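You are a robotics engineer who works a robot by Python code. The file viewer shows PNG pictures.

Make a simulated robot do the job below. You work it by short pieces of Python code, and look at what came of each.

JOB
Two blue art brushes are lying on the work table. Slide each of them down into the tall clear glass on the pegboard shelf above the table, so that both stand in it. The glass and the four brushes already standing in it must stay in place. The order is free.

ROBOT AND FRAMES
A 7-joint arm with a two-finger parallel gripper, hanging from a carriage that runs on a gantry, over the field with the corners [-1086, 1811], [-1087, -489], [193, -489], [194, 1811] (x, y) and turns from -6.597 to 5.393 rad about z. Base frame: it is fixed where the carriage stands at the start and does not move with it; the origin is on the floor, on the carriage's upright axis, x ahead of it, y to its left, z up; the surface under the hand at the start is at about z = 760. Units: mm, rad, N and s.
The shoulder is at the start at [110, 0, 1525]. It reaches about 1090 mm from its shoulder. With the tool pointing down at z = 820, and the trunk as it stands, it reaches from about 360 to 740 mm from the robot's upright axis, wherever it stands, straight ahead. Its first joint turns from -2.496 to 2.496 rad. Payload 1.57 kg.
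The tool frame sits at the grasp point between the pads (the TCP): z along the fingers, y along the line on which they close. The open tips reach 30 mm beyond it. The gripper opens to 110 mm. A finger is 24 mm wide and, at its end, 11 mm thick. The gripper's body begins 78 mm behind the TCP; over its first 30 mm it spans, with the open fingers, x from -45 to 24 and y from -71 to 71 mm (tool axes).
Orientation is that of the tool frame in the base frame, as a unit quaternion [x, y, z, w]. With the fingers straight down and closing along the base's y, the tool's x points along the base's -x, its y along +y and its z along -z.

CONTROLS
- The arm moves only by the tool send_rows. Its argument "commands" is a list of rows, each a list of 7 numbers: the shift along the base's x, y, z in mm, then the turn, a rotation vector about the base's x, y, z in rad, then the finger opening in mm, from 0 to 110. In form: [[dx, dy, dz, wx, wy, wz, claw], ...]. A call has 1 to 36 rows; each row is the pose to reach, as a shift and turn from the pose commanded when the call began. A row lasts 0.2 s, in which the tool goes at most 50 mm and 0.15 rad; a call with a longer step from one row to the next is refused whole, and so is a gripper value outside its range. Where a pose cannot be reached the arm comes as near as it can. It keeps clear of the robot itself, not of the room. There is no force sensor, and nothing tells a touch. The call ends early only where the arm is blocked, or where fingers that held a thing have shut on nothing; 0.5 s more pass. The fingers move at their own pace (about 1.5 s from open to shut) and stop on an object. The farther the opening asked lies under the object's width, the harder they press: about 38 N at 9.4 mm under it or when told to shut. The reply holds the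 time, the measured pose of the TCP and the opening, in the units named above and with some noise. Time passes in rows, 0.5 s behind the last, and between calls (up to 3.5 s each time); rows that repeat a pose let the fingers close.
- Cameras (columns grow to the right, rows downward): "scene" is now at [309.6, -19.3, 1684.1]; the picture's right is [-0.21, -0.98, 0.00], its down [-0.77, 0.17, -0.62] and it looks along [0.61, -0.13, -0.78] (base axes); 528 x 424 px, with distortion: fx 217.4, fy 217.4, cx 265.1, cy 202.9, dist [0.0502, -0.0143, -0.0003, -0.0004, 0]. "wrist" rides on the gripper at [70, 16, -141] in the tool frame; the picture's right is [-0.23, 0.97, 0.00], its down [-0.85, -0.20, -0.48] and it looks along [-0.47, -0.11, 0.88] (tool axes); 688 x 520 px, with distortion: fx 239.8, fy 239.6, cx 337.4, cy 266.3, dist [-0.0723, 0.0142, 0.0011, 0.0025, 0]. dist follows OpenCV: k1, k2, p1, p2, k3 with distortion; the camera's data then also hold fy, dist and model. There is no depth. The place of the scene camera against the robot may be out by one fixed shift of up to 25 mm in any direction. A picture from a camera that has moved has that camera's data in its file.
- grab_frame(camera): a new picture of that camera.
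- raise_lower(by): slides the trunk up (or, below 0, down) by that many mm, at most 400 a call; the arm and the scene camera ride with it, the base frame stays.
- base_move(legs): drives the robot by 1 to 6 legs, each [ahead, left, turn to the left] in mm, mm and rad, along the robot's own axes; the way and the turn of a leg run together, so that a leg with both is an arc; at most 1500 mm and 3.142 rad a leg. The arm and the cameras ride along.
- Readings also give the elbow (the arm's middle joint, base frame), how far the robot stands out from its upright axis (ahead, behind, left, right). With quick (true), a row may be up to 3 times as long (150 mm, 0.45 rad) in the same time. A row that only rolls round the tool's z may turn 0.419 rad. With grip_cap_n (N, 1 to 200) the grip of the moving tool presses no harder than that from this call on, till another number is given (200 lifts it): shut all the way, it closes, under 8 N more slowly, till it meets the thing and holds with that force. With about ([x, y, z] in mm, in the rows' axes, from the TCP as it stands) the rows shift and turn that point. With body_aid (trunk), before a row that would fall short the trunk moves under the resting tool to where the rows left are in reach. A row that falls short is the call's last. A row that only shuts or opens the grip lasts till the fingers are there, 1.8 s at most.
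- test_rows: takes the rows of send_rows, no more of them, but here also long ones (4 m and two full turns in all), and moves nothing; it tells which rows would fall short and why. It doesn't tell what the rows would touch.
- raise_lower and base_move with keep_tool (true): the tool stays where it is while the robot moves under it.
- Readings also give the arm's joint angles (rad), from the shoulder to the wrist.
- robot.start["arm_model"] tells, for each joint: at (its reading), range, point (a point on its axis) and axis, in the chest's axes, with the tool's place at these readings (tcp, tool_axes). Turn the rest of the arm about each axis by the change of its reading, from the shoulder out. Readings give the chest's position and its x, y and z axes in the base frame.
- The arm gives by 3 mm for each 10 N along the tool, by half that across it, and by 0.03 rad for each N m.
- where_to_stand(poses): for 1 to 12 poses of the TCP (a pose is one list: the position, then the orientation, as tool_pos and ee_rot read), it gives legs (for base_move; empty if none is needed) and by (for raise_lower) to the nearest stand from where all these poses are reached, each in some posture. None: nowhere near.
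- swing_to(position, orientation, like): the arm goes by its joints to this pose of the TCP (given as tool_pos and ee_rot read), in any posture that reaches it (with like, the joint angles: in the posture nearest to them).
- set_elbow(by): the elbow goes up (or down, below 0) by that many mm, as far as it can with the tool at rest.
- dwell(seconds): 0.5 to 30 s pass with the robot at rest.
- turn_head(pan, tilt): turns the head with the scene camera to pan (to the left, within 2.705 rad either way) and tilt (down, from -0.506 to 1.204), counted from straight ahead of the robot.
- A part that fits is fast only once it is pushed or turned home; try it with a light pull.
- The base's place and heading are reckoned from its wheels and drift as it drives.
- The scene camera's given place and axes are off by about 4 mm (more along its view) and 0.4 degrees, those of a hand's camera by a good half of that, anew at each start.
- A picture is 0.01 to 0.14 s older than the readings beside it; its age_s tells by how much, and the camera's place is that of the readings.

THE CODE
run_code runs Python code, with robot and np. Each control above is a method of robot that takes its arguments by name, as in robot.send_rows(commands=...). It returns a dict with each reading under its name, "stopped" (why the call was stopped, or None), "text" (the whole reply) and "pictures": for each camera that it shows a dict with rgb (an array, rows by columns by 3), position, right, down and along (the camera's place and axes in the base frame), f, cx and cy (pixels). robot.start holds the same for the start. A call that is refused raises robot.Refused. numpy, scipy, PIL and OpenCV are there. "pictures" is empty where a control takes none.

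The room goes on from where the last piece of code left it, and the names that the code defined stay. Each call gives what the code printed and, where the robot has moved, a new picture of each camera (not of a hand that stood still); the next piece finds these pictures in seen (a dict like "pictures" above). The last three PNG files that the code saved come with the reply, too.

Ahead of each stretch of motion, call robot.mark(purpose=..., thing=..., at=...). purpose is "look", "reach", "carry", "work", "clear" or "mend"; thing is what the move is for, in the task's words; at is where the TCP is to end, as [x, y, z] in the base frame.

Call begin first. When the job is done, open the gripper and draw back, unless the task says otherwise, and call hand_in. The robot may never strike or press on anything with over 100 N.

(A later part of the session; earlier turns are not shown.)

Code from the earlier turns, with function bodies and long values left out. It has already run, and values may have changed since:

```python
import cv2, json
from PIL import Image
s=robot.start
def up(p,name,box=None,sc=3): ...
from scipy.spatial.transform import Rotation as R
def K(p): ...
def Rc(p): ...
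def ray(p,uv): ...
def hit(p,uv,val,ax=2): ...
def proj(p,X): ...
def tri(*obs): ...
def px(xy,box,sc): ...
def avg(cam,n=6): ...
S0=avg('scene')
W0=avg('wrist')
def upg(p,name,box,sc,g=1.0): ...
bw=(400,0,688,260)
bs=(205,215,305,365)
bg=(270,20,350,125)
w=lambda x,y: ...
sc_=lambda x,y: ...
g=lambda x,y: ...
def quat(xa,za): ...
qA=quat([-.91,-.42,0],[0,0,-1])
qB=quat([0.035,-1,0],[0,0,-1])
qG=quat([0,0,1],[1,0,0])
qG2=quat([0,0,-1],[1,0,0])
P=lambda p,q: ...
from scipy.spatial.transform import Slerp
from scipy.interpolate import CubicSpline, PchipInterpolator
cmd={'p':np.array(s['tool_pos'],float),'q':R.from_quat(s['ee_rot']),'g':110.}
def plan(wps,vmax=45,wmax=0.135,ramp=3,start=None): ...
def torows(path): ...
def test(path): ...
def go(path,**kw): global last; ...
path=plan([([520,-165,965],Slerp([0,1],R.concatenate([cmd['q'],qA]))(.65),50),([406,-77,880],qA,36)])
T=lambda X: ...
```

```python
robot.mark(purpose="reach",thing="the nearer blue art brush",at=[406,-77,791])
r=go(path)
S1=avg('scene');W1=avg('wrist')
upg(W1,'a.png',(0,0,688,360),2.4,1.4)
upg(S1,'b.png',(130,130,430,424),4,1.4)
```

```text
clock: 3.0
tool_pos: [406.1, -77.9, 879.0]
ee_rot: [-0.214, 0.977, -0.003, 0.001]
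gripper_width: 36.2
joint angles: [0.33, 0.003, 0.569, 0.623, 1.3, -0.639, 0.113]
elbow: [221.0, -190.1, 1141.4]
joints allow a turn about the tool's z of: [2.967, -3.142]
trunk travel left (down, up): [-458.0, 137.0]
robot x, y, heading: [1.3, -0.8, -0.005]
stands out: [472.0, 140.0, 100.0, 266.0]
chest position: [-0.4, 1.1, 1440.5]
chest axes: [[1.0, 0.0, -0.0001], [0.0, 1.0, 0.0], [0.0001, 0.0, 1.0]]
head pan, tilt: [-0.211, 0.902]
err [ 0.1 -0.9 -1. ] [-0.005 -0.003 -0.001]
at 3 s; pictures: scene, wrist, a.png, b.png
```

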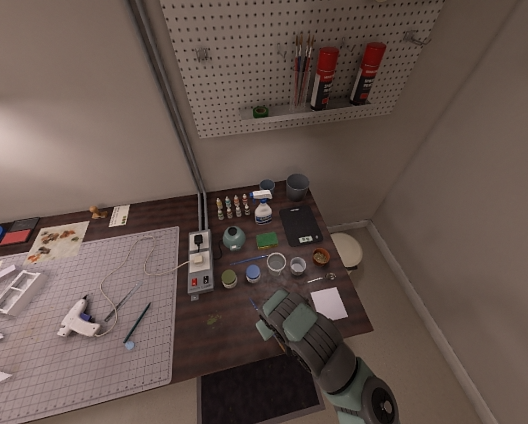

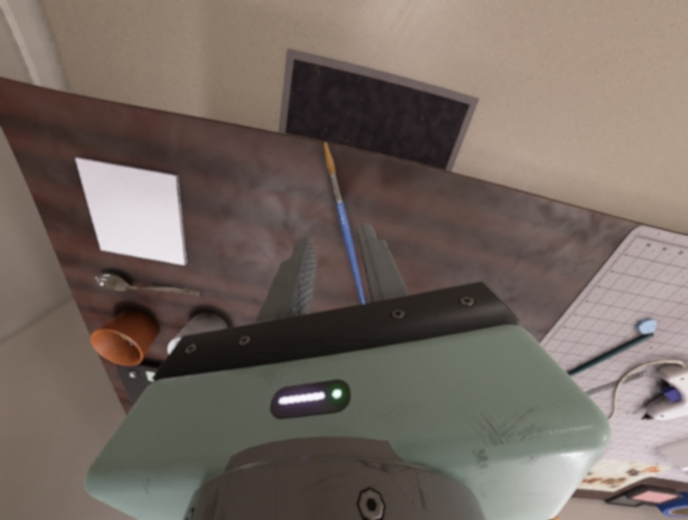

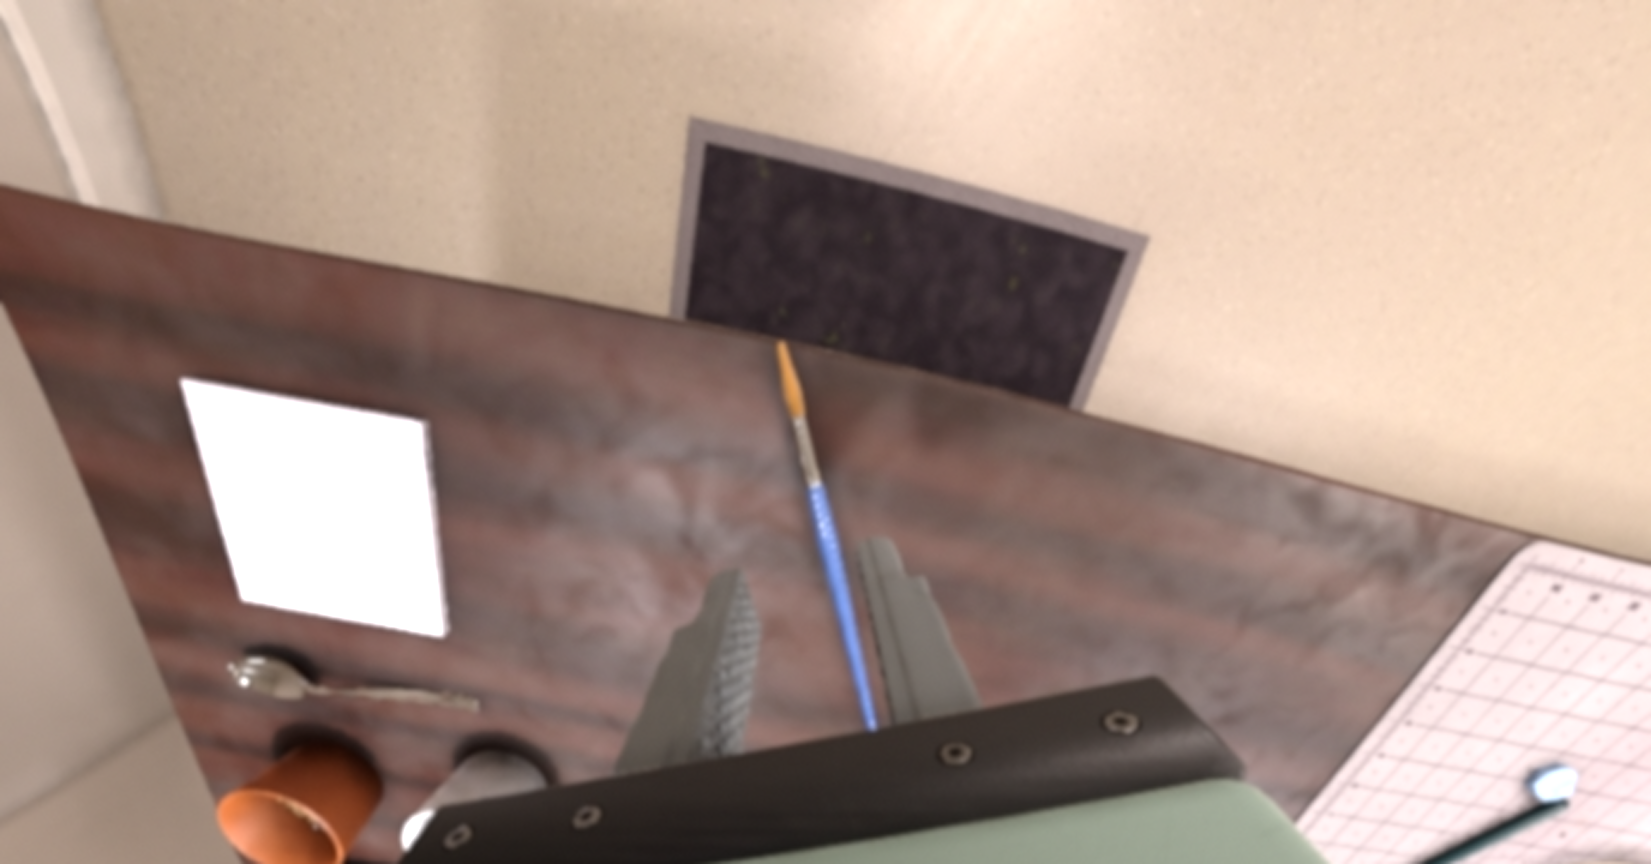

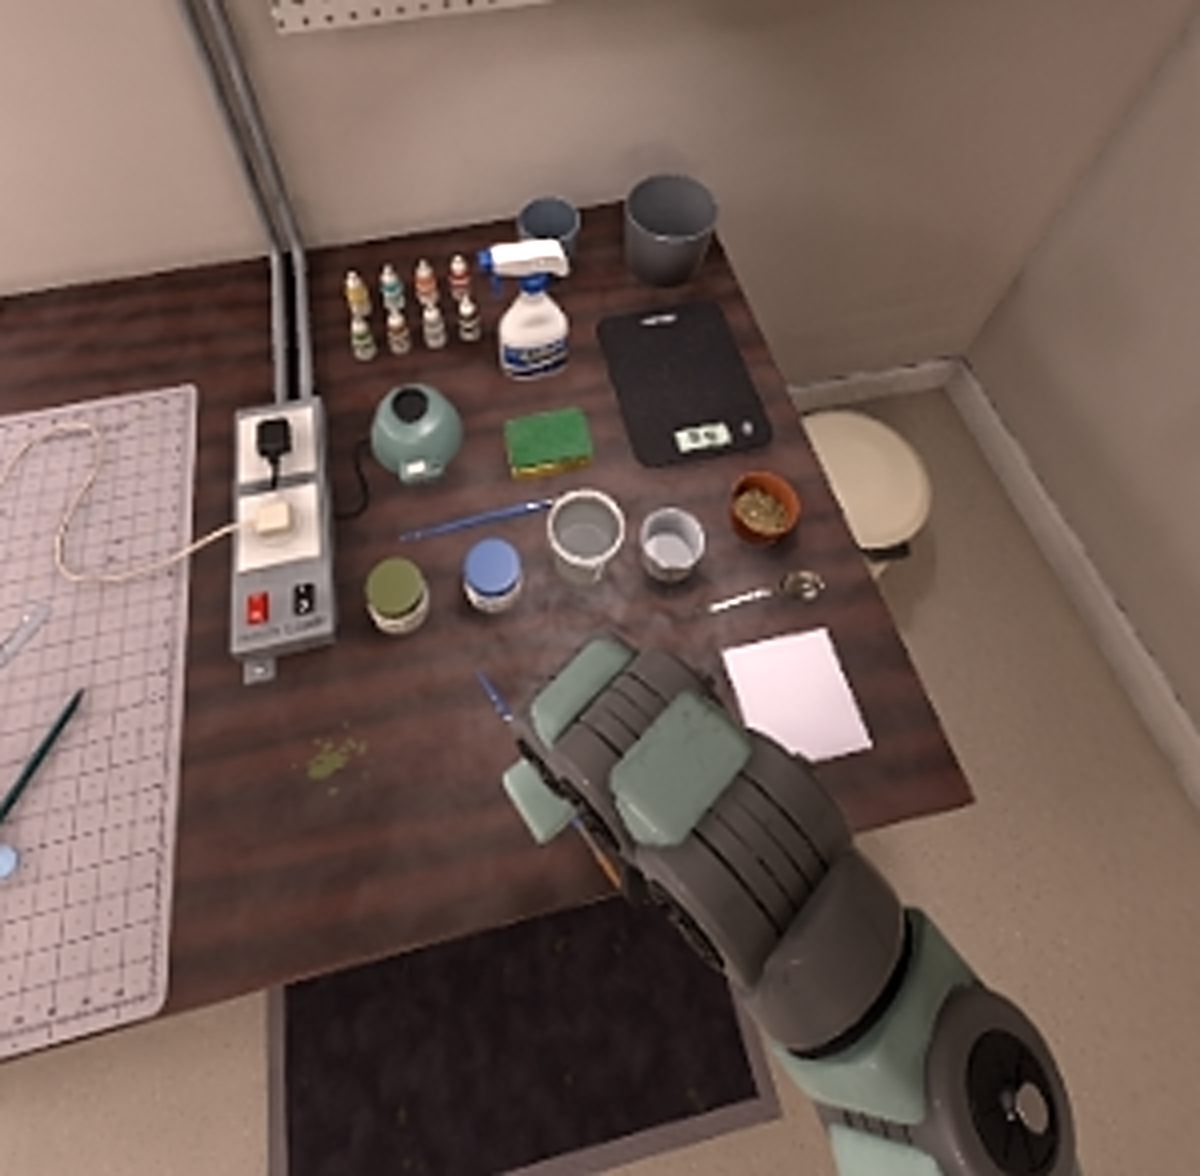

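```python
upg(W0,'a.png',(190,0,440,130),6,1.3)
upg(W1,'b.png',(20,140,240,380),5,1.2)
upg(S1,'c.png',(280,225,380,340),10,1.3)
print(W1['position'],W1['along'])
```

```text
[ 335.6  -91.6 1019.4] [ 0.472  0.092 -0.877]
at 3 s; pictures: a.png, b.png, c.png
```

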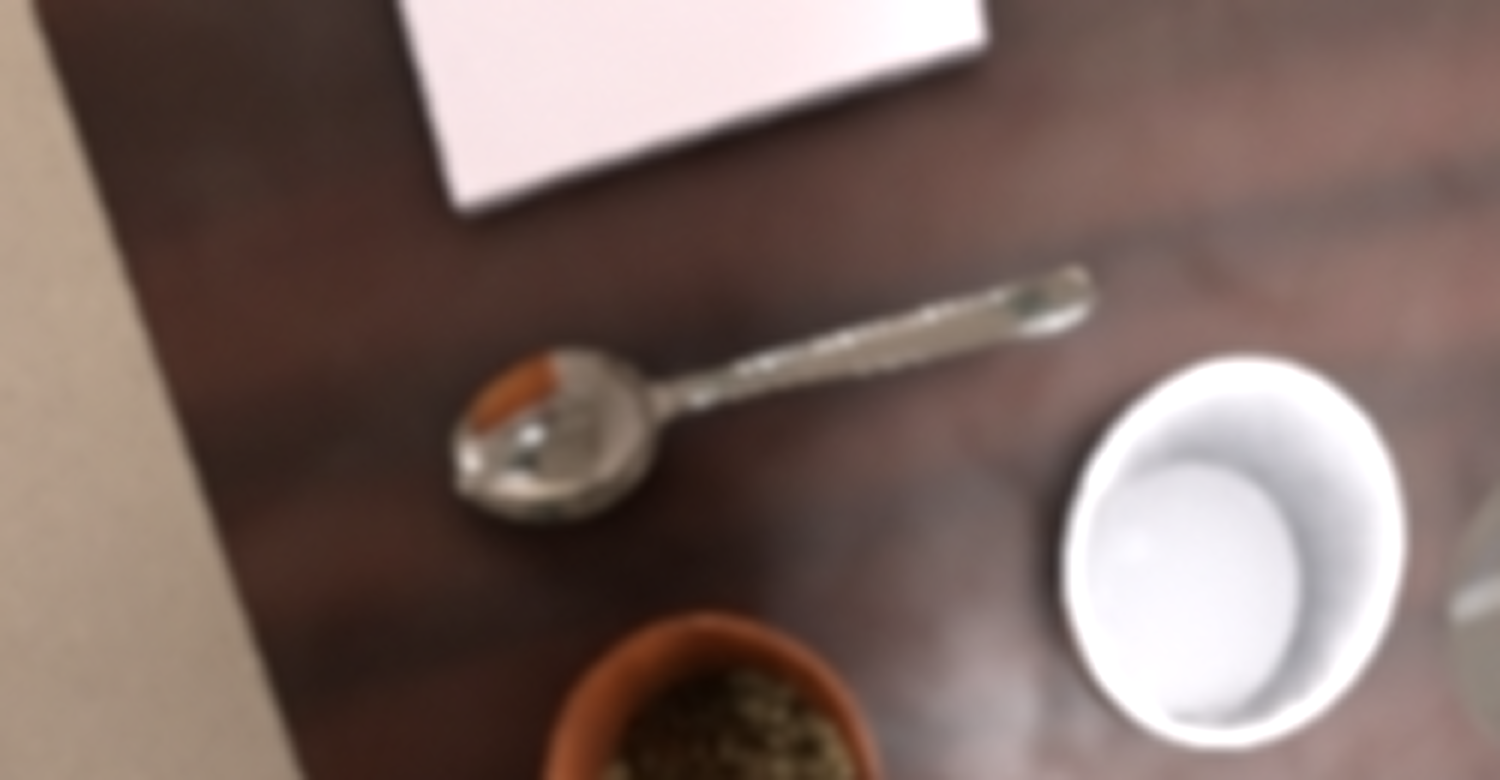

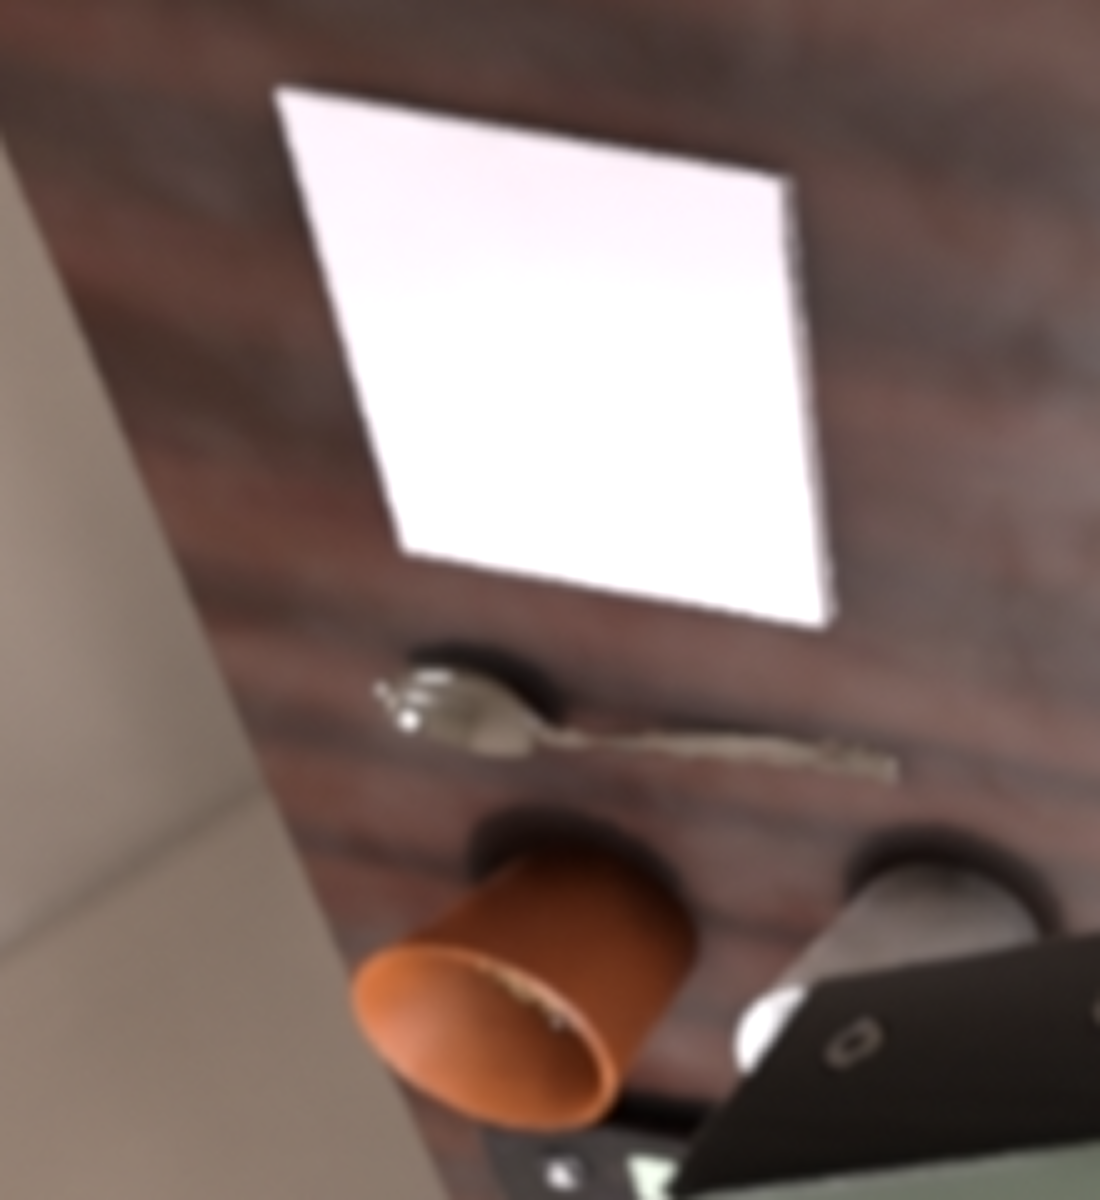

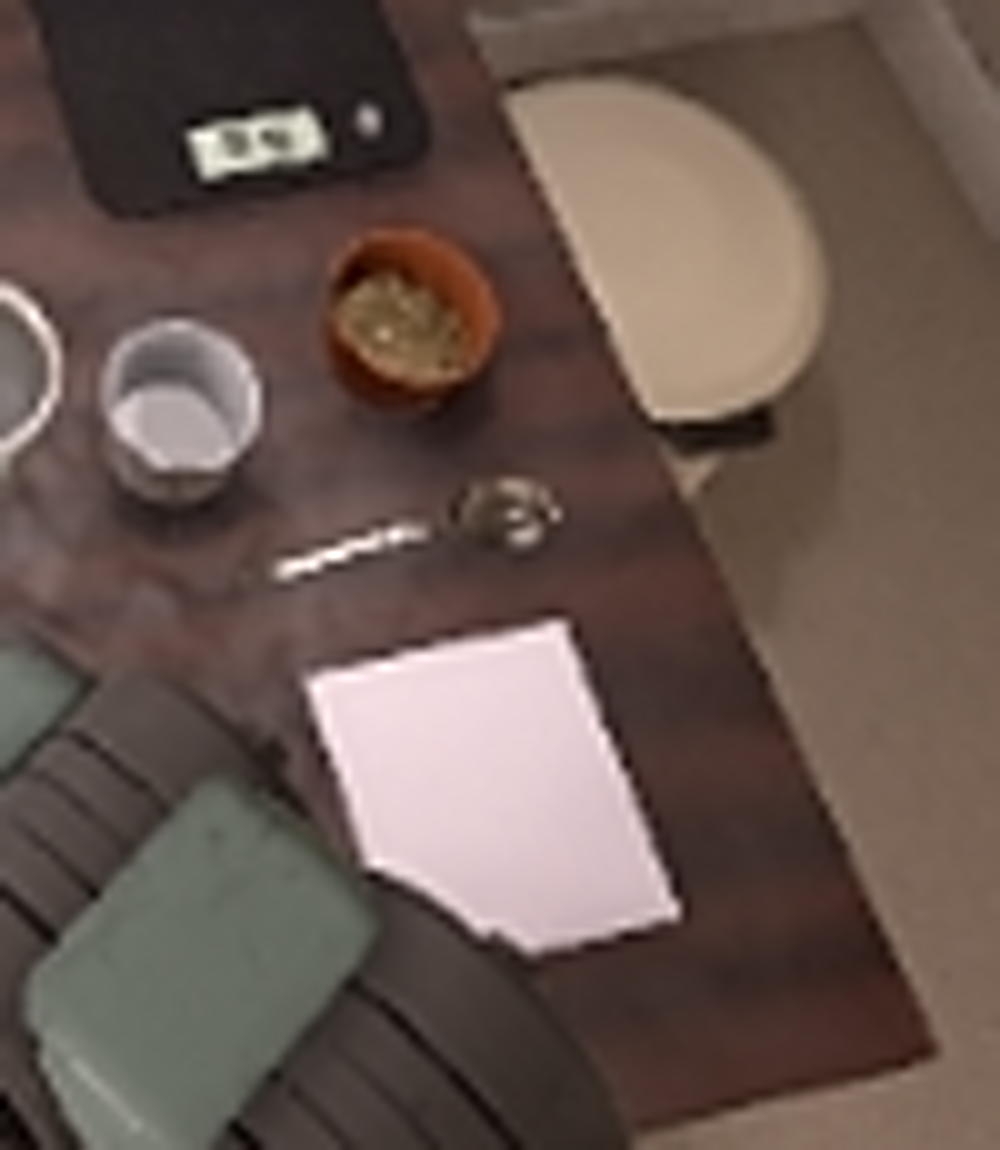

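```python
w0=lambda x,y:(W0,px((x,y),(190,0),6));w1=lambda x,y:(W1,px((x,y),(20,140),5));s1=lambda x,y:(S1,px((x,y),(280,225),10))
for n,a,b in [('pad1',w0(459,214),w1(403,549)),('pad2',w0(988,43),w1(823,630)),('spoon',w0(1097,296),w1(900,768)),('btn',(W0,px((577,91),(170,190),4)),w1(562,1173))]:
    print(n,tri(a,b))
for z in (755,760,765):
    print(z,[hit(*a,z)[:2] for a in (w0(35,0),w0(305,780),w1(0,125),w1(447,1200))])
print(hit(*w1(823,630),765),hit(*w1(837,616),760))
def ortho(p,x0,x1,y0,y1,z,res=0.5):
    xs=np.arange(x1,x0,-res);ys=np.arange(y1,y0,-res)
    X,Y=np.meshgrid(xs,ys,indexing='ij')
    uv=proj(p,np.c_[X.ravel(),Y.ravel(),np.full(X.size,z)]).astype(np.float32)
    return cv2.remap(p['rgbf'].astype(np.float32),uv[:,0].reshape(X.shape),uv[:,1].reshape(X.shape),cv2.INTER_CUBIC),X,Y
def brushline(p,box,z):
    im,X,Y=ortho(p,*box,z)
    m=(im[...,2]-im[...,0]>22)
    n,lab,st,_=cv2.connectedComponentsWithStats(m.astype(np.uint8));m=lab==(1+np.argmax(st[1:,4]))
    pts=np.c_[X[m],Y[m]];c=pts.mean(0);u,s_,vt=np.linalg.svd(pts-c,full_matrices=False);d=vt[0]
    t=(pts-c)@d
    print('ends',c+d*t.min(),c+d*t.max(),'dir',d,'widths',[round(((t>=a)&(t<a+10)).sum()*.25/10,1) for a in np.arange(t.min(),t.max(),10)])
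    return im,c,d
im,c,d=brushline(W1,(325,520,-130,0),764)
Image.fromarray(np.clip(cv2.resize(im,None,fx=3,fy=3)*1.4,0,255).astype(np.uint8)).save('a.png')
w1b=lambda x,y:(W1,px((x,y),(0,0),2.4))
print(hit(*w1b(781,341),765),hit(*w1b(798,418),765),hit(*w1b(815,486),764))
```

```text
pad1 (array([ 511.855, -366.182,  761.562]), [0.0, 0.0])
pad2 (array([ 511.867, -255.107,  763.073]), [0.4, 0.4])
spoon (array([ 555.734, -240.58 ,  758.416]), [0.0, 0.0])
btn (array([ 740.202, -365.06 ,  777.008]), [0.2, 0.2])
755 [array([ 455.092, -439.274]), array([ 602.634, -439.466]), array([ 423.034, -439.484]), array([ 807.859, -441.911])]
760 [array([ 457.602, -437.551]), array([ 603.228, -437.741]), array([ 421.38 , -432.906]), array([ 798.928, -435.287])]
765 [array([ 460.112, -435.829]), array([ 603.823, -436.015]), array([ 419.727, -426.327]), array([ 789.997, -428.662])]
[ 510.773 -253.491  765.   ] [ 509.223 -252.516  760.   ]
ends [520.69  -20.467] [396.434 -78.859] dir [-0.905 -0.425] widths [np.float64(5.9), np.float64(6.7), np.float64(6.7), np.float64(7.0), np.float64(7.3), np.float64(8.0), np.float64(8.2), np.float64(8.7), np.float64(9.0), np.float64(9.6), np.float64(10.0), np.float64(9.6), np.float64(8.9), np.float64(5.6)]
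[ 341.674 -104.039  765.   ] [369.415 -91.612 765.   ] [396.416 -78.619 764.   ]
at 3 s; pictures: a.png
```

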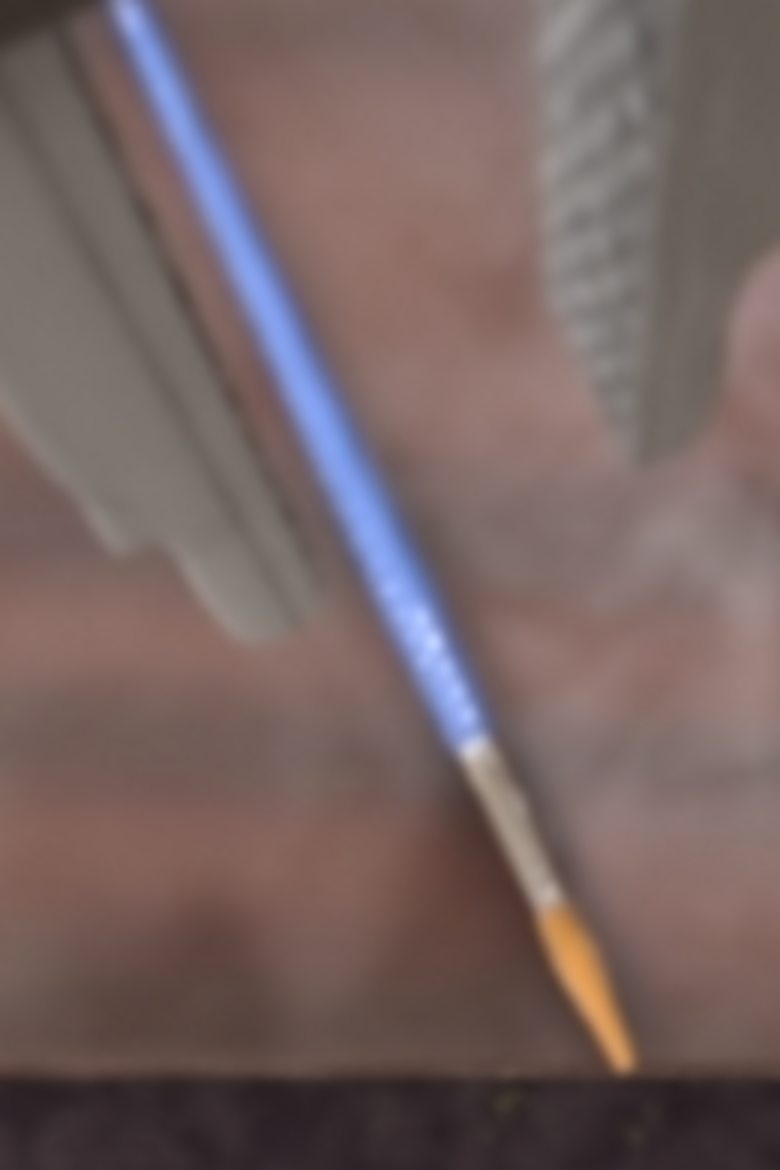

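```python
def toolcam(p,pos,q):
    t=dict(p);t['position']=q.inv().apply(p['position']-np.array(pos))
    for k in('right','down','along'):t[k]=q.inv().apply(p[k])
    return t
T0=toolcam(W0,s['tool_pos'],R.from_quat(s['ee_rot']));T1=toolcam(W1,last['tool_pos'],R.from_quat(last['ee_rot']))
print(T0['position'],T0['along'],T1['position'],T1['along'])
def TC(p):
    t=dict(T0);t['rgbf']=p['rgbf'];t['rgb']=p['rgb'];return t
ims=[]
for p,g_ in((W0,109.8),(W1,36.2)):
    im,X,Y=ortho(TC(p),-30,25,-80,80,30,0.1)
    im=np.clip(im*1.6,0,255).astype(np.uint8).copy()
    for y in(-g_/2,g_/2):
        for x in(-12,12): cv2.circle(im,(int((80-y)*10),int((25-x)*10)),3,(255,0,0),-1)
    ims.append(im)
Image.fromarray(np.vstack(ims)).save('a.png')
```

```text
[  69.8   16.3 -139.7] [-0.465 -0.108  0.879] [  69.678   16.142 -140.551] [-0.467 -0.108  0.878]
at 3 s; pictures: a.png
```

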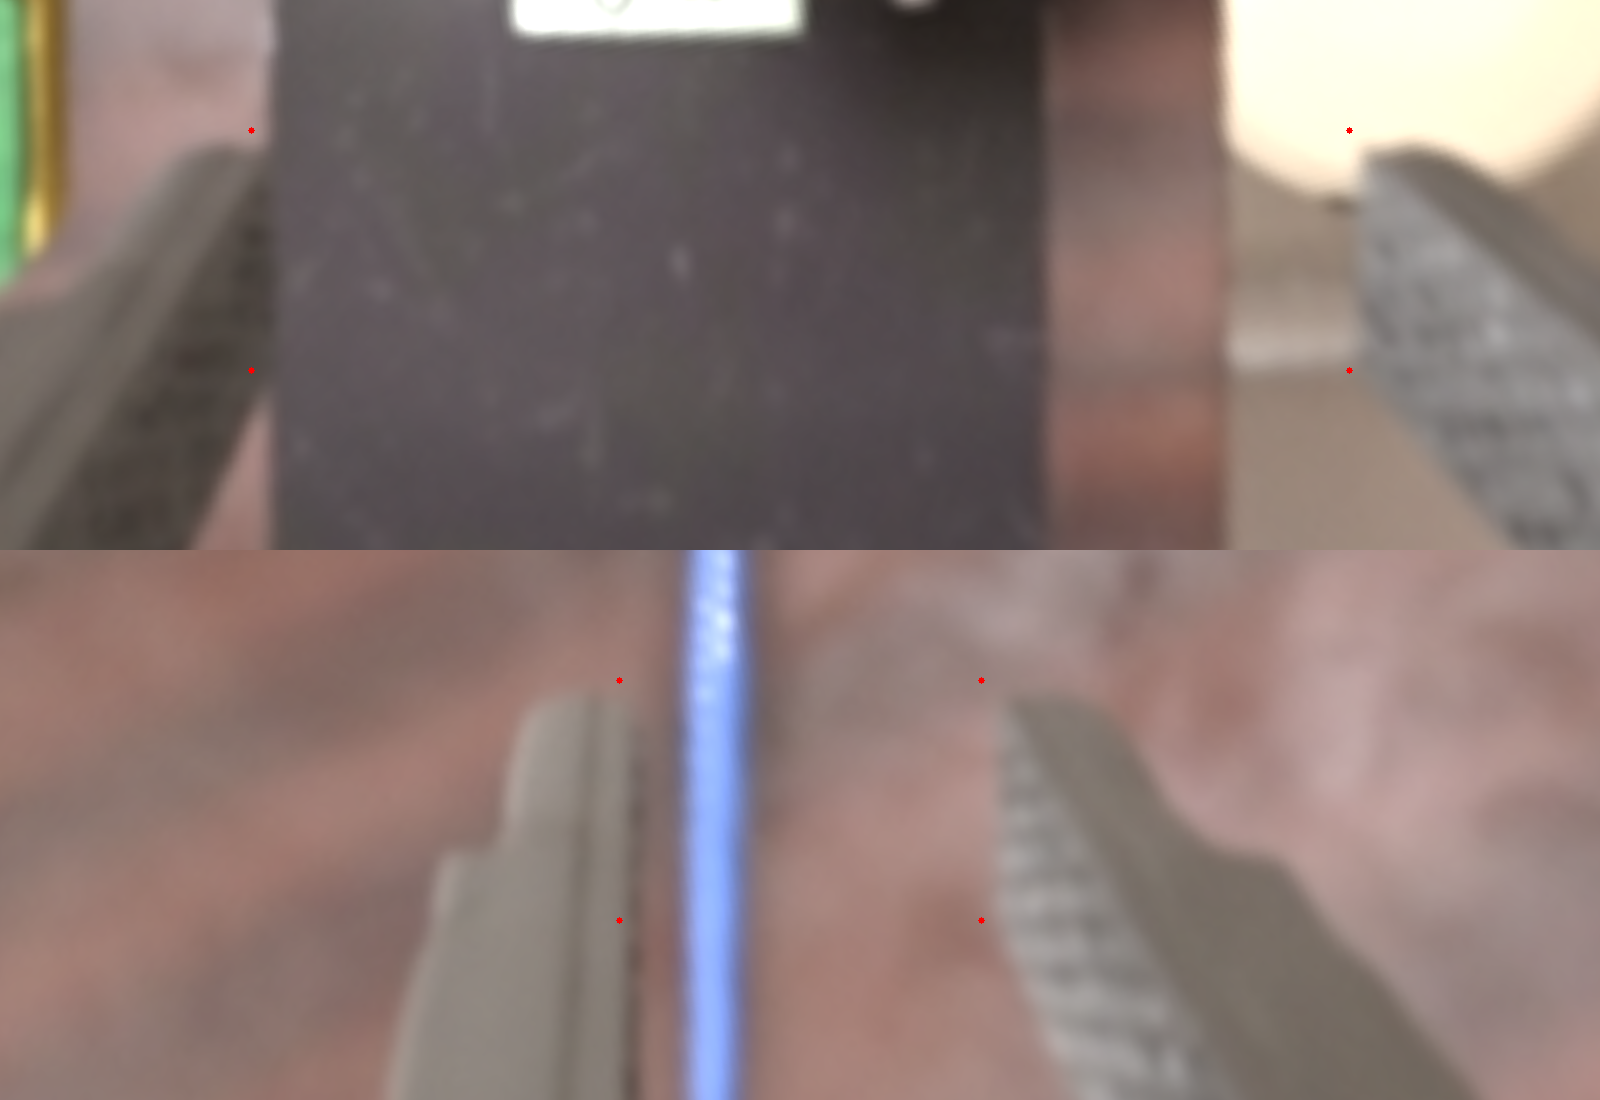

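```python
im,c,d=brushline(W1,(325,520,-130,0),761.5)
F=hit(*w1b(815,486),762)[:2];F=c+d*((F-c)@d)
qA=quat([d[0],d[1],0],[0,0,-1])
gA=np.r_[F-14*d,789.3]+qA.apply([0,1.9,0]);print(gA)
path=plan([(gA+[0,0,30],qA,28),(gA,qA,26)],vmax=24)
robot.mark(purpose="reach",thing="the nearer blue art brush",at=gA.tolist())
r=go(path)
W2=avg('wrist')
upg(W2,'a.png',(220,90,460,330),5,1.4)
```

```text
ends [520.935 -20.489] [397.079 -78.732] dir [-0.905 -0.426] widths [np.float64(6.0), np.float64(6.7), np.float64(6.8), np.float64(7.2), np.float64(7.4), np.float64(8.1), np.float64(8.2), np.float64(8.8), np.float64(9.2), np.float64(9.8), np.float64(10.1), np.float64(9.7), np.float64(8.8), np.float64(5.4)]
[408.869 -71.088 789.3  ]
clock: 4.7
tool_pos: [409.7, -72.1, 789.5]
ee_rot: [-0.218, 0.976, 0.0, -0.002]
gripper_width: 27.2
joint angles: [0.035, -0.054, 0.517, 0.534, 1.026, -0.571, 0.01]
elbow: [217.2, -165.4, 1089.1]
joints allow a turn about the tool's z of: [3.316, -2.967]
trunk travel left (down, up): [-458.0, 137.0]
robot x, y, heading: [1.3, -0.8, -0.005]
stands out: [476.0, 140.0, 100.0, 243.0]
chest position: [-0.5, 1.0, 1440.6]
chest axes: [[1.0, 0.0, 0.0], [0.0, 1.0, -0.0001], [0.0, 0.0001, 1.0]]
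head pan, tilt: [-0.211, 0.902]
err [ 0.831 -1.012  0.2  ] [-0.001  0.004 -0.   ]
at 5 s; pictures: scene, wrist, a.png
```

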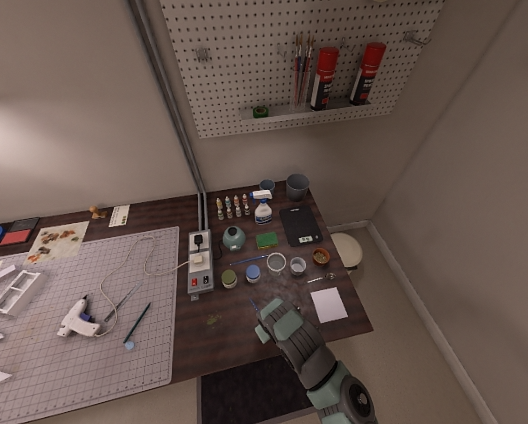

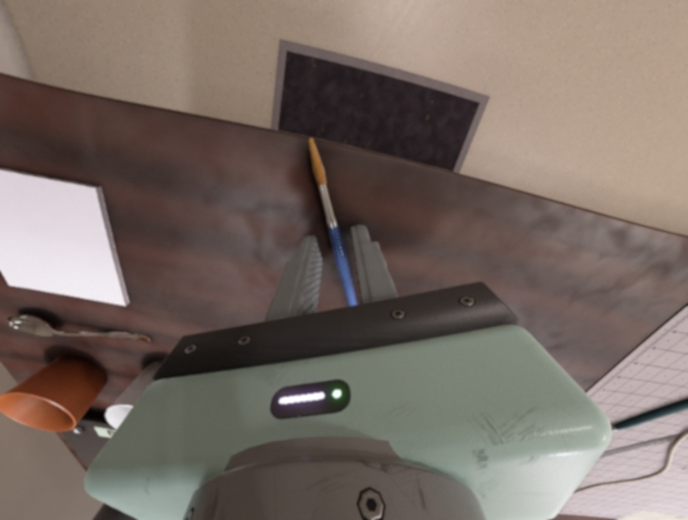

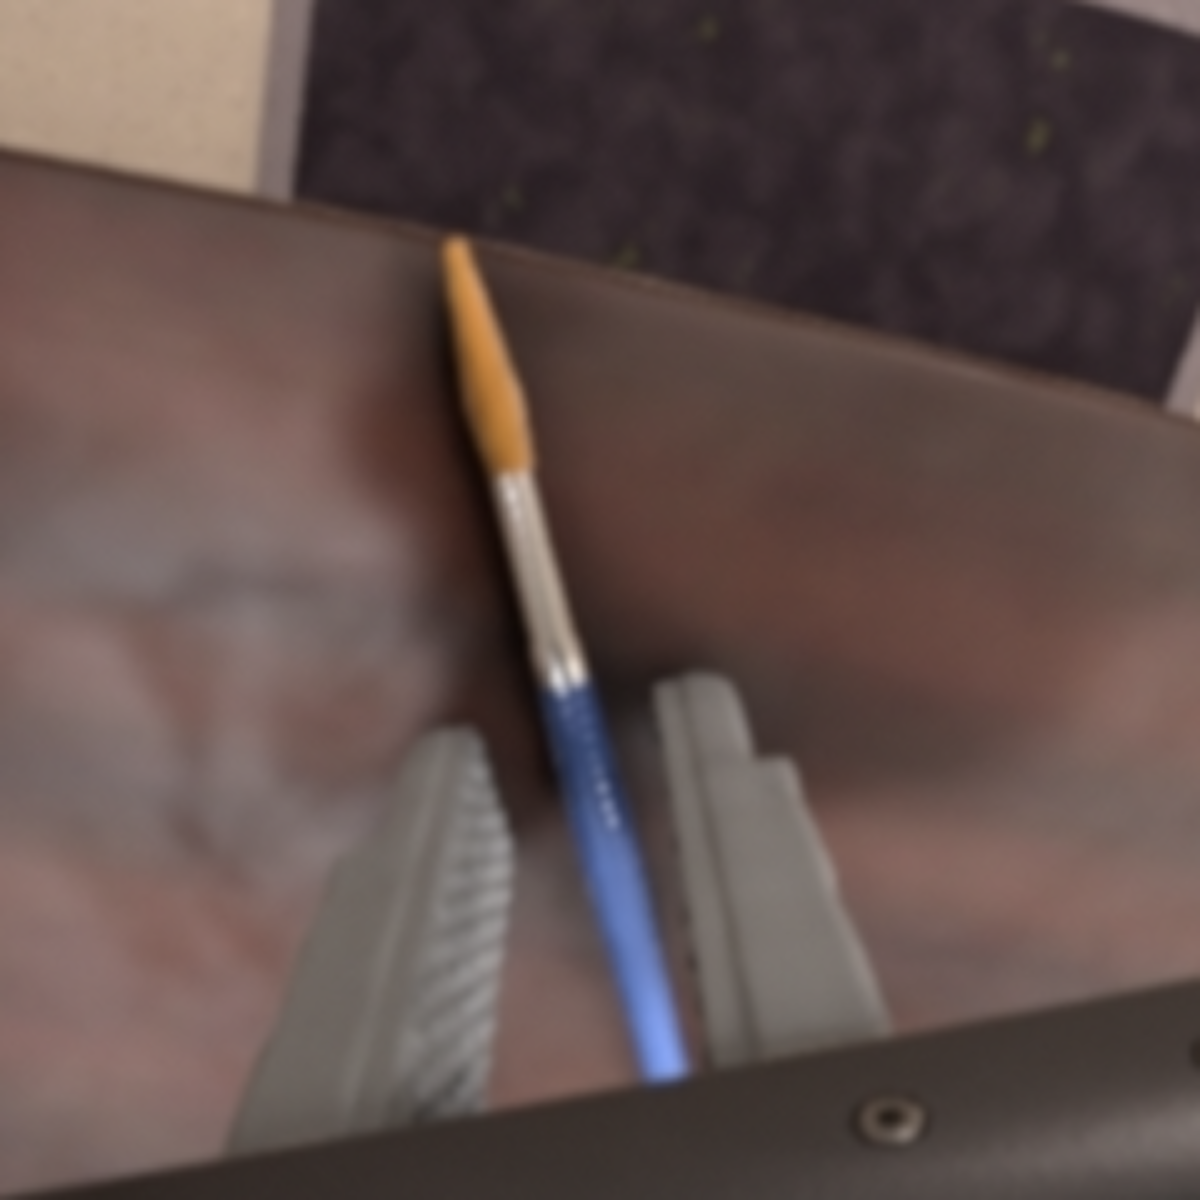

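```python
from scipy.optimize import minimize
def bp(im):
    g_=np.log(im.mean(2)+5) ; c_=np.log(im[...,0]+5)-np.log(im[...,1]+5)
    return [cv2.GaussianBlur(a,(0,0),1.5)-cv2.GaussianBlur(a,(0,0),8) for a in (g_,c_)]
def sweep(pa,pb,boxes,z0):
    def f(v):
        t=0
        for b in boxes:
            A=bp(ortho(pa,*b,v[0],1)[0]);q=dict(pb);q['position']=pb['position']+[v[1],v[2],0];B=bp(ortho(q,*b,v[0],1)[0])
            t+=sum(np.corrcoef(a.ravel(),b_.ravel())[0,1] for a,b_ in zip(A,B))/2
        return -t/len(boxes)
    r=minimize(f,[z0,0,0],method='Nelder-Mead',options=dict(initial_simplex=[[z0,0,0],[z0+3,0,0],[z0,1,0],[z0,0,1]],xatol=.05))
    return r.x,r.fun
print(sweep(W1,W2,[(348,450,-235,-125),(346,395,-40,130)],758))
w2=lambda x,y:(W2,px((x,y),(220,90),5))
print(tri(w1(823,630),(W2,(125,305))))
print(np.linalg.norm(hit(*w2(455,236),762)-hit(*w2(565,684),762)),np.linalg.norm(hit(*w1b(781,341),762)-hit(*w1b(815,486),762)),W2['position'])
```

```text
(array([754.336,  -0.943,  -1.038]), np.float64(-0.8597899007154383))
(array([ 516.791, -259.286,  756.059]), [0.2, 0.2])
60.84267722471149 60.82712575229261 [340.7 -86.2 930.2]
at 5 s; pictures: none, as the robot has not moved
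```

```python
gA=gA+[0,0,-2.2]
robot.mark(purpose="reach",thing="the nearer blue art brush",at=gA.tolist())
r=go([(gA,qA,22),(gA,qA,0)],grip_cap_n=28)
W3=avg('wrist')
upg(W3,'a.png',(220,90,460,330),5,1.4)
```

```text
clock: 5.7
tool_pos: [409.7, -71.8, 789.5]
ee_rot: [-0.218, 0.976, 0.002, 0.0]
gripper_width: 23.1
joint angles: [0.04, -0.054, 0.517, 0.534, 1.03, -0.569, 0.005]
elbow: [214.0, -164.9, 1092.3]
joints allow a turn about the tool's z of: [3.316, -2.967]
trunk travel left (down, up): [-458.0, 137.0]
robot x, y, heading: [1.3, -0.8, -0.005]
stands out: [476.0, 140.0, 100.0, 243.0]
chest position: [-0.4, 1.1, 1440.3]
chest axes: [[1.0, 0.0, 0.0], [0.0, 1.0, 0.0], [0.0, 0.0, 1.0]]
head pan, tilt: [-0.211, 0.902]
stopped in row 2: the arm was blocked; the commanded pose is now the measured one
STOPPED stopped in row 2: the arm was blocked; the commanded pose is now the measured one
err [ 0.831 -0.712  2.4  ] [ 0.004  0.001 -0.   ]
at 6 s; pictures: scene, wrist, a.png
```

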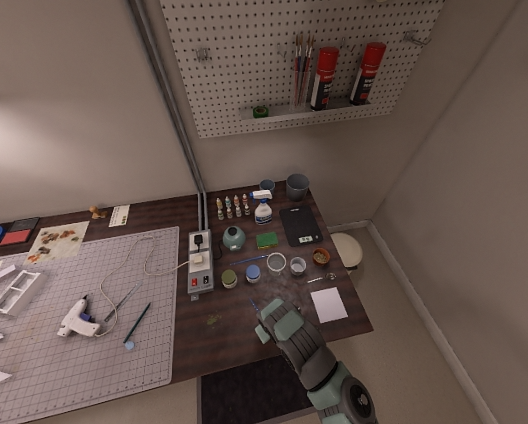

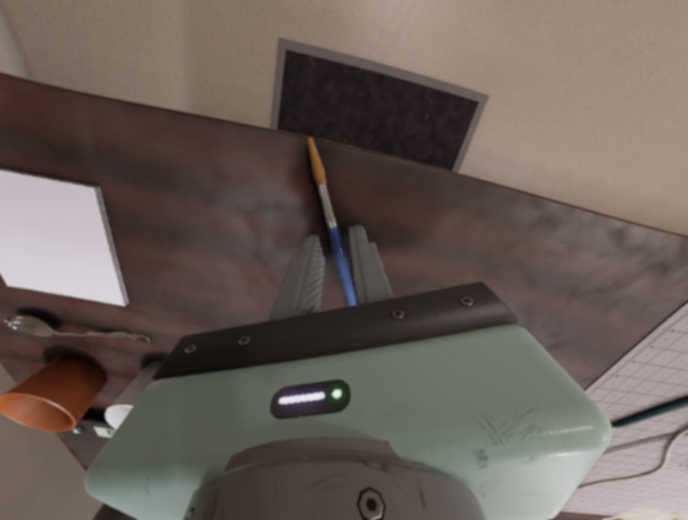

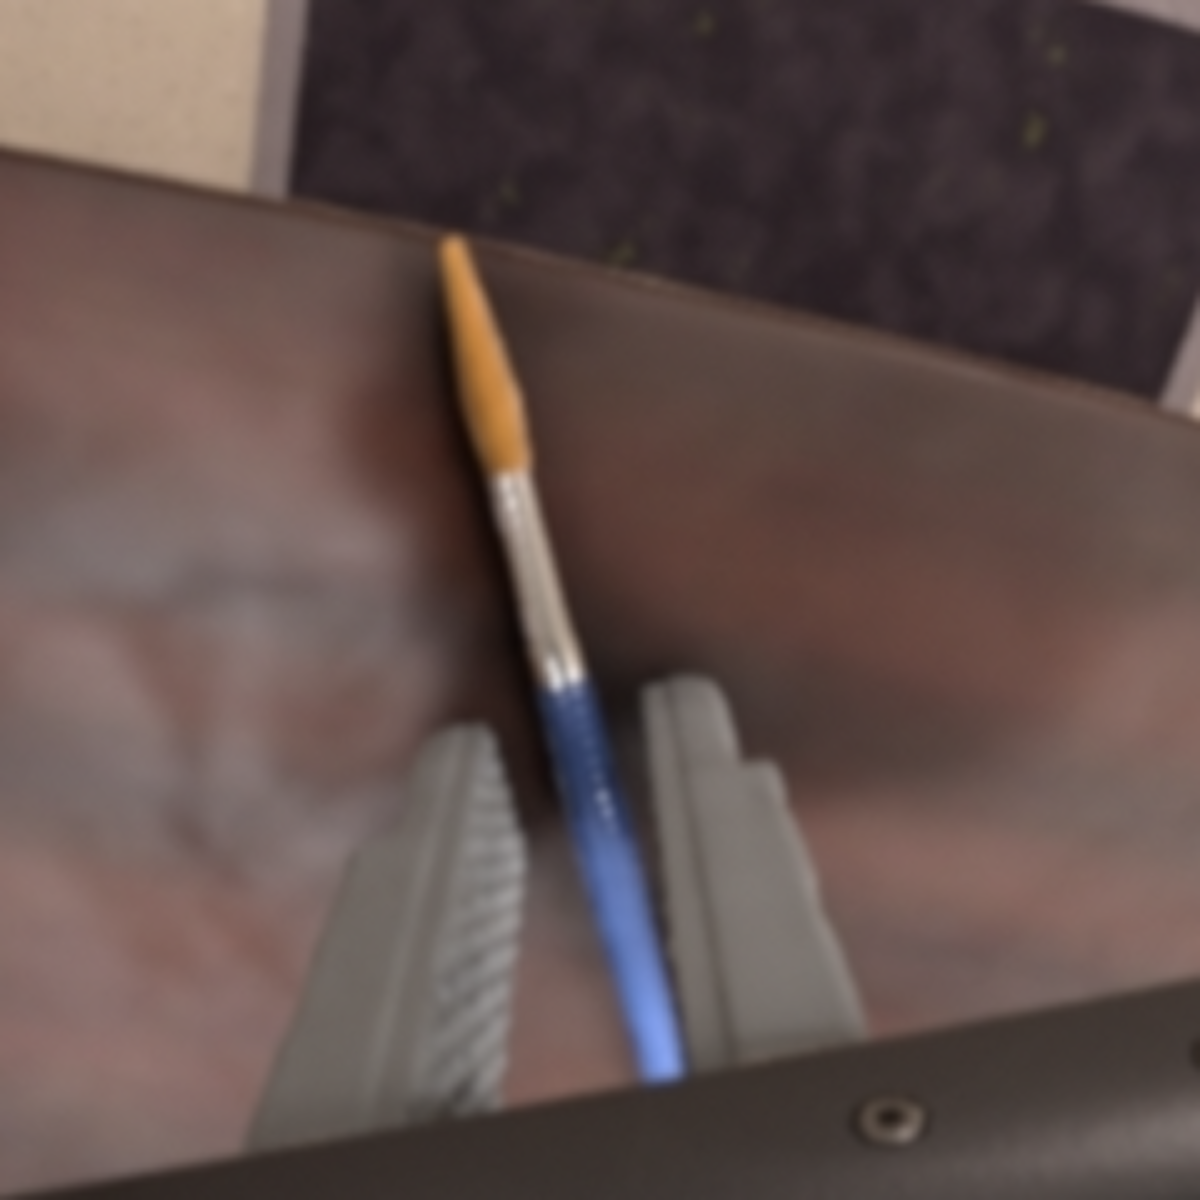

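```python
gA=cmd['p']+[0,0,0.6];qA=cmd['q']
robot.mark(purpose="reach",thing="the nearer blue art brush",at=gA.tolist())
r=go([(gA,qA,18),(gA,qA,0)],grip_cap_n=28)
W3=avg('wrist')
upg(W3,'a.png',(220,90,460,330),5,1.4)
```

```text
clock: 6.9
tool_pos: [409.2, -70.9, 791.6]
ee_rot: [-0.218, 0.976, 0.002, -0.001]
gripper_width: 8.1
joint angles: [0.044, -0.054, 0.517, 0.536, 1.031, -0.571, 0.005]
elbow: [212.3, -164.7, 1089.2]
joints allow a turn about the tool's z of: [3.316, -2.967]
trunk travel left (down, up): [-458.0, 137.0]
robot x, y, heading: [1.3, -0.8, -0.005]
stands out: [476.0, 140.0, 100.0, 243.0]
chest position: [-0.4, 1.1, 1440.5]
chest axes: [[1.0, 0.0, 0.0], [0.0, 1.0, 0.0], [0.0, 0.0, 1.0]]
head pan, tilt: [-0.211, 0.902]
err [-0.5  0.9  1.5] [-0.     0.002  0.   ]
at 7 s; pictures: scene, wrist, a.png
```

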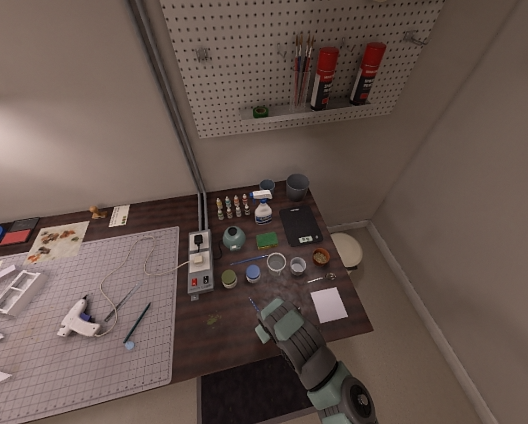

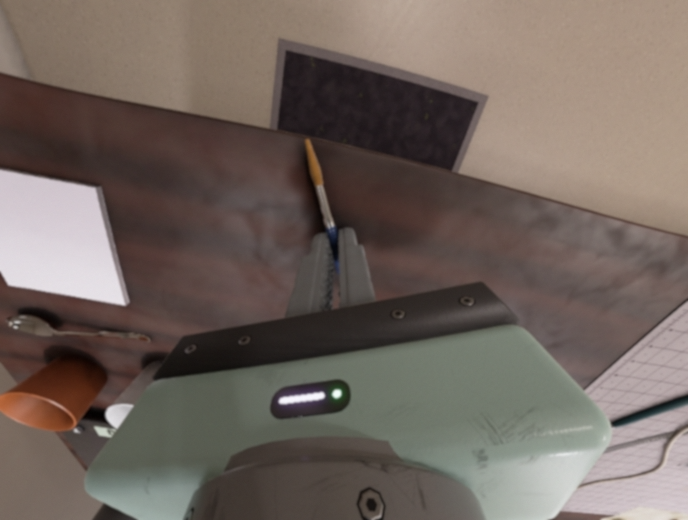

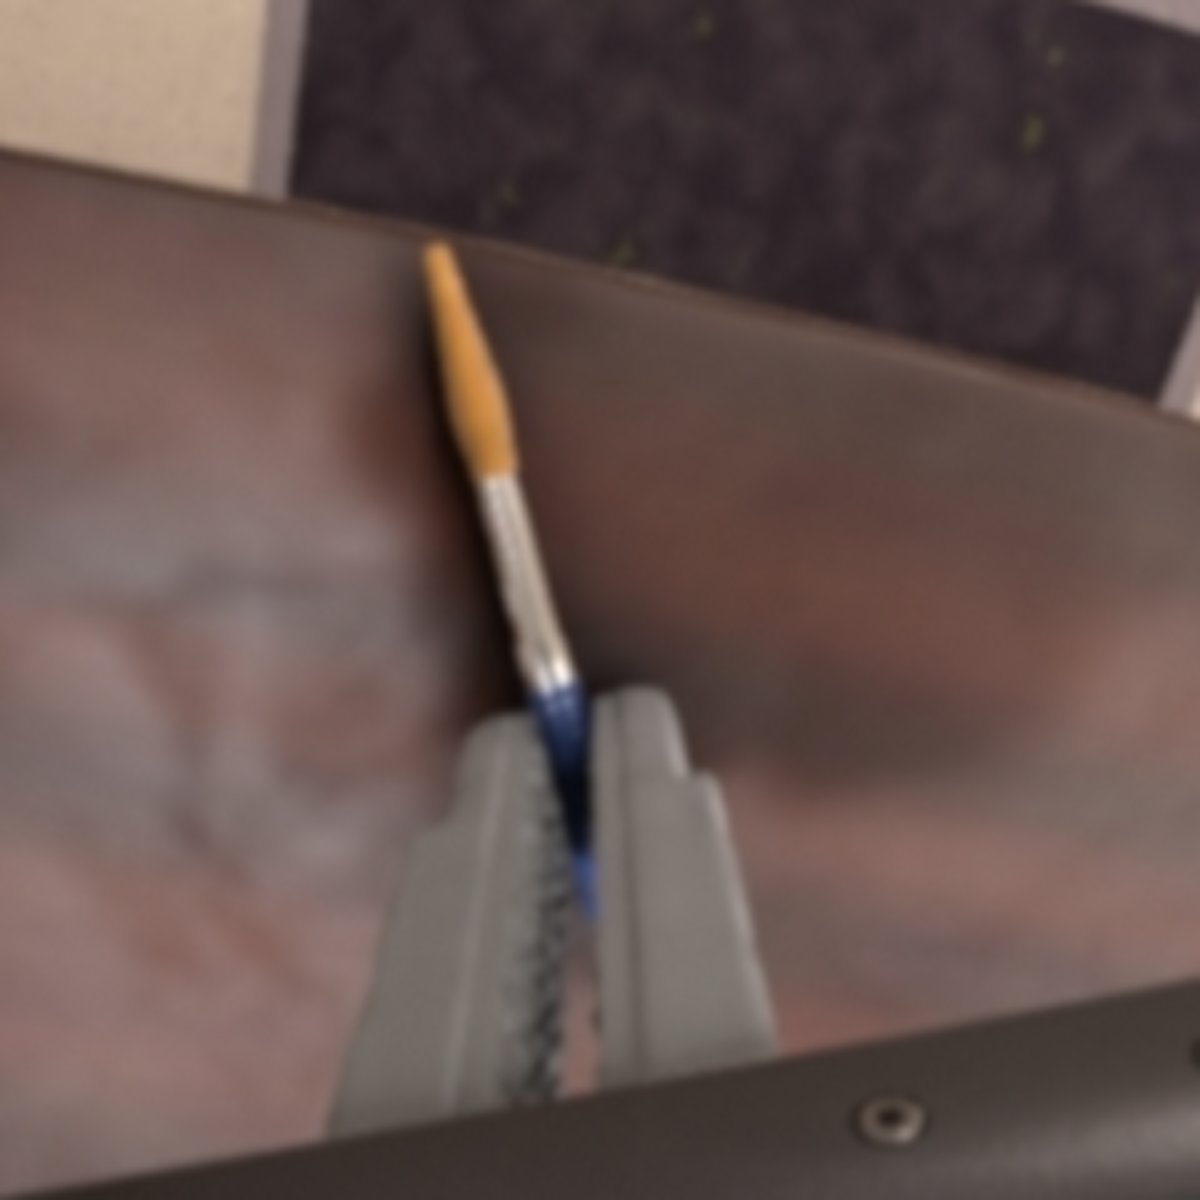

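```python
from scipy.optimize import least_squares
am=s['arm_model']
def fk(qj,chest=np.array([-.4,1.1,1440.3]),allp=False):
    Rm=np.eye(3);t=np.zeros(3);pts=[]
    for i in range(7):
        p=np.array(am['point'][i]);Ri=R.from_rotvec(np.array(am['axis'][i])*(qj[i]-am['at'][i])).as_matrix()
        pts.append(Rm@p+t+chest);t=Rm@(p-Ri@p)+t;Rm=Rm@Ri
    out=(Rm@np.array(am['tcp'])+t+chest,R.from_matrix(Rm@np.array(am['tool_axes']).T))
    return out+(np.array(pts),) if allp else out
print(fk(last['joint angles'])[0],fk(last['joint angles'])[1].as_quat())
qG=quat([0,0,1],[1,0,0])
sl=Slerp([0,1],R.concatenate([qA,qG]))
print((qG*qA.inv()).as_rotvec())
path=plan([(gA+[0,0,25],qA,0),(gA+[25,-8,130],qA,0),([600,-150,1180],sl(.45),0),([780,-245,1450],qG,0)])
for p,q,g_ in path[::2]: print(p,q.apply([0,0,1]),'end',p+q.apply([-150,0,26]))
test(path)
```

```text
[ 350.482 -127.957  795.235] [-0.219  0.976  0.001 -0.002]
[-1.98  -0.446  1.98 ]
[409.7   -71.8   805.082] [-0.001  0.004 -1.   ] end [545.422  -7.875 779.213]
[420.855 -75.268 878.687] [-0.001  0.004 -1.   ] end [556.577 -11.343 852.818]
[448.564 -84.797 954.829] [ 0.025 -0.091 -0.996] end [578.224 -10.734 925.184]
[ 481.084  -97.588 1015.555] [ 0.101 -0.265 -0.959] end [596.624  -6.896 975.538]
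[ 518.103 -113.142 1069.471] [ 0.204 -0.411 -0.889] end [ 617.375  -10.978 1015.771]
[ 556.378 -129.963 1119.612] [ 0.328 -0.519 -0.789] end [ 638.408  -22.314 1049.907]
[ 592.663 -146.556 1169.017] [ 0.463 -0.582 -0.668] end [ 657.727  -39.805 1082.142]
[ 625.616 -162.261 1219.215] [ 0.601 -0.595 -0.534] end [ 675.213  -62.727 1115.247]
[ 657.852 -178.208 1268.274] [ 0.73  -0.557 -0.396] end [ 694.6    -91.688 1148.525]
[ 689.451 -194.453 1315.991] [ 0.841 -0.471 -0.265] end [ 716.898 -125.803 1182.913]
[ 720.37  -210.999 1362.258] [ 0.927 -0.343 -0.15 ] end [ 742.736 -163.783 1219.267]
[ 750.568 -227.847 1406.965] [ 0.981 -0.182 -0.06 ] end [ 772.44  -204.08  1258.194]
[ 775.15  -242.12  1442.948] [ 0.999 -0.031 -0.008] end [ 800.149 -238.21  1292.829]
26 rows: would fall short: row 6, 7, 8, 9, 10, 11, 12, 13, 14, 15, 16, 17, 18, 19, 20, 21, 22, 23, 24, 25, 26 (row 6: joint 3, 4, 6 at its end (1 is at the shoulder); short by 20.0 mm and 0.07 rad; another posture of the arm reaches the last pose; with body_aid the robot looks for a place from which the rows are in reach)
at 7 s; pictures: scene, wrist
```

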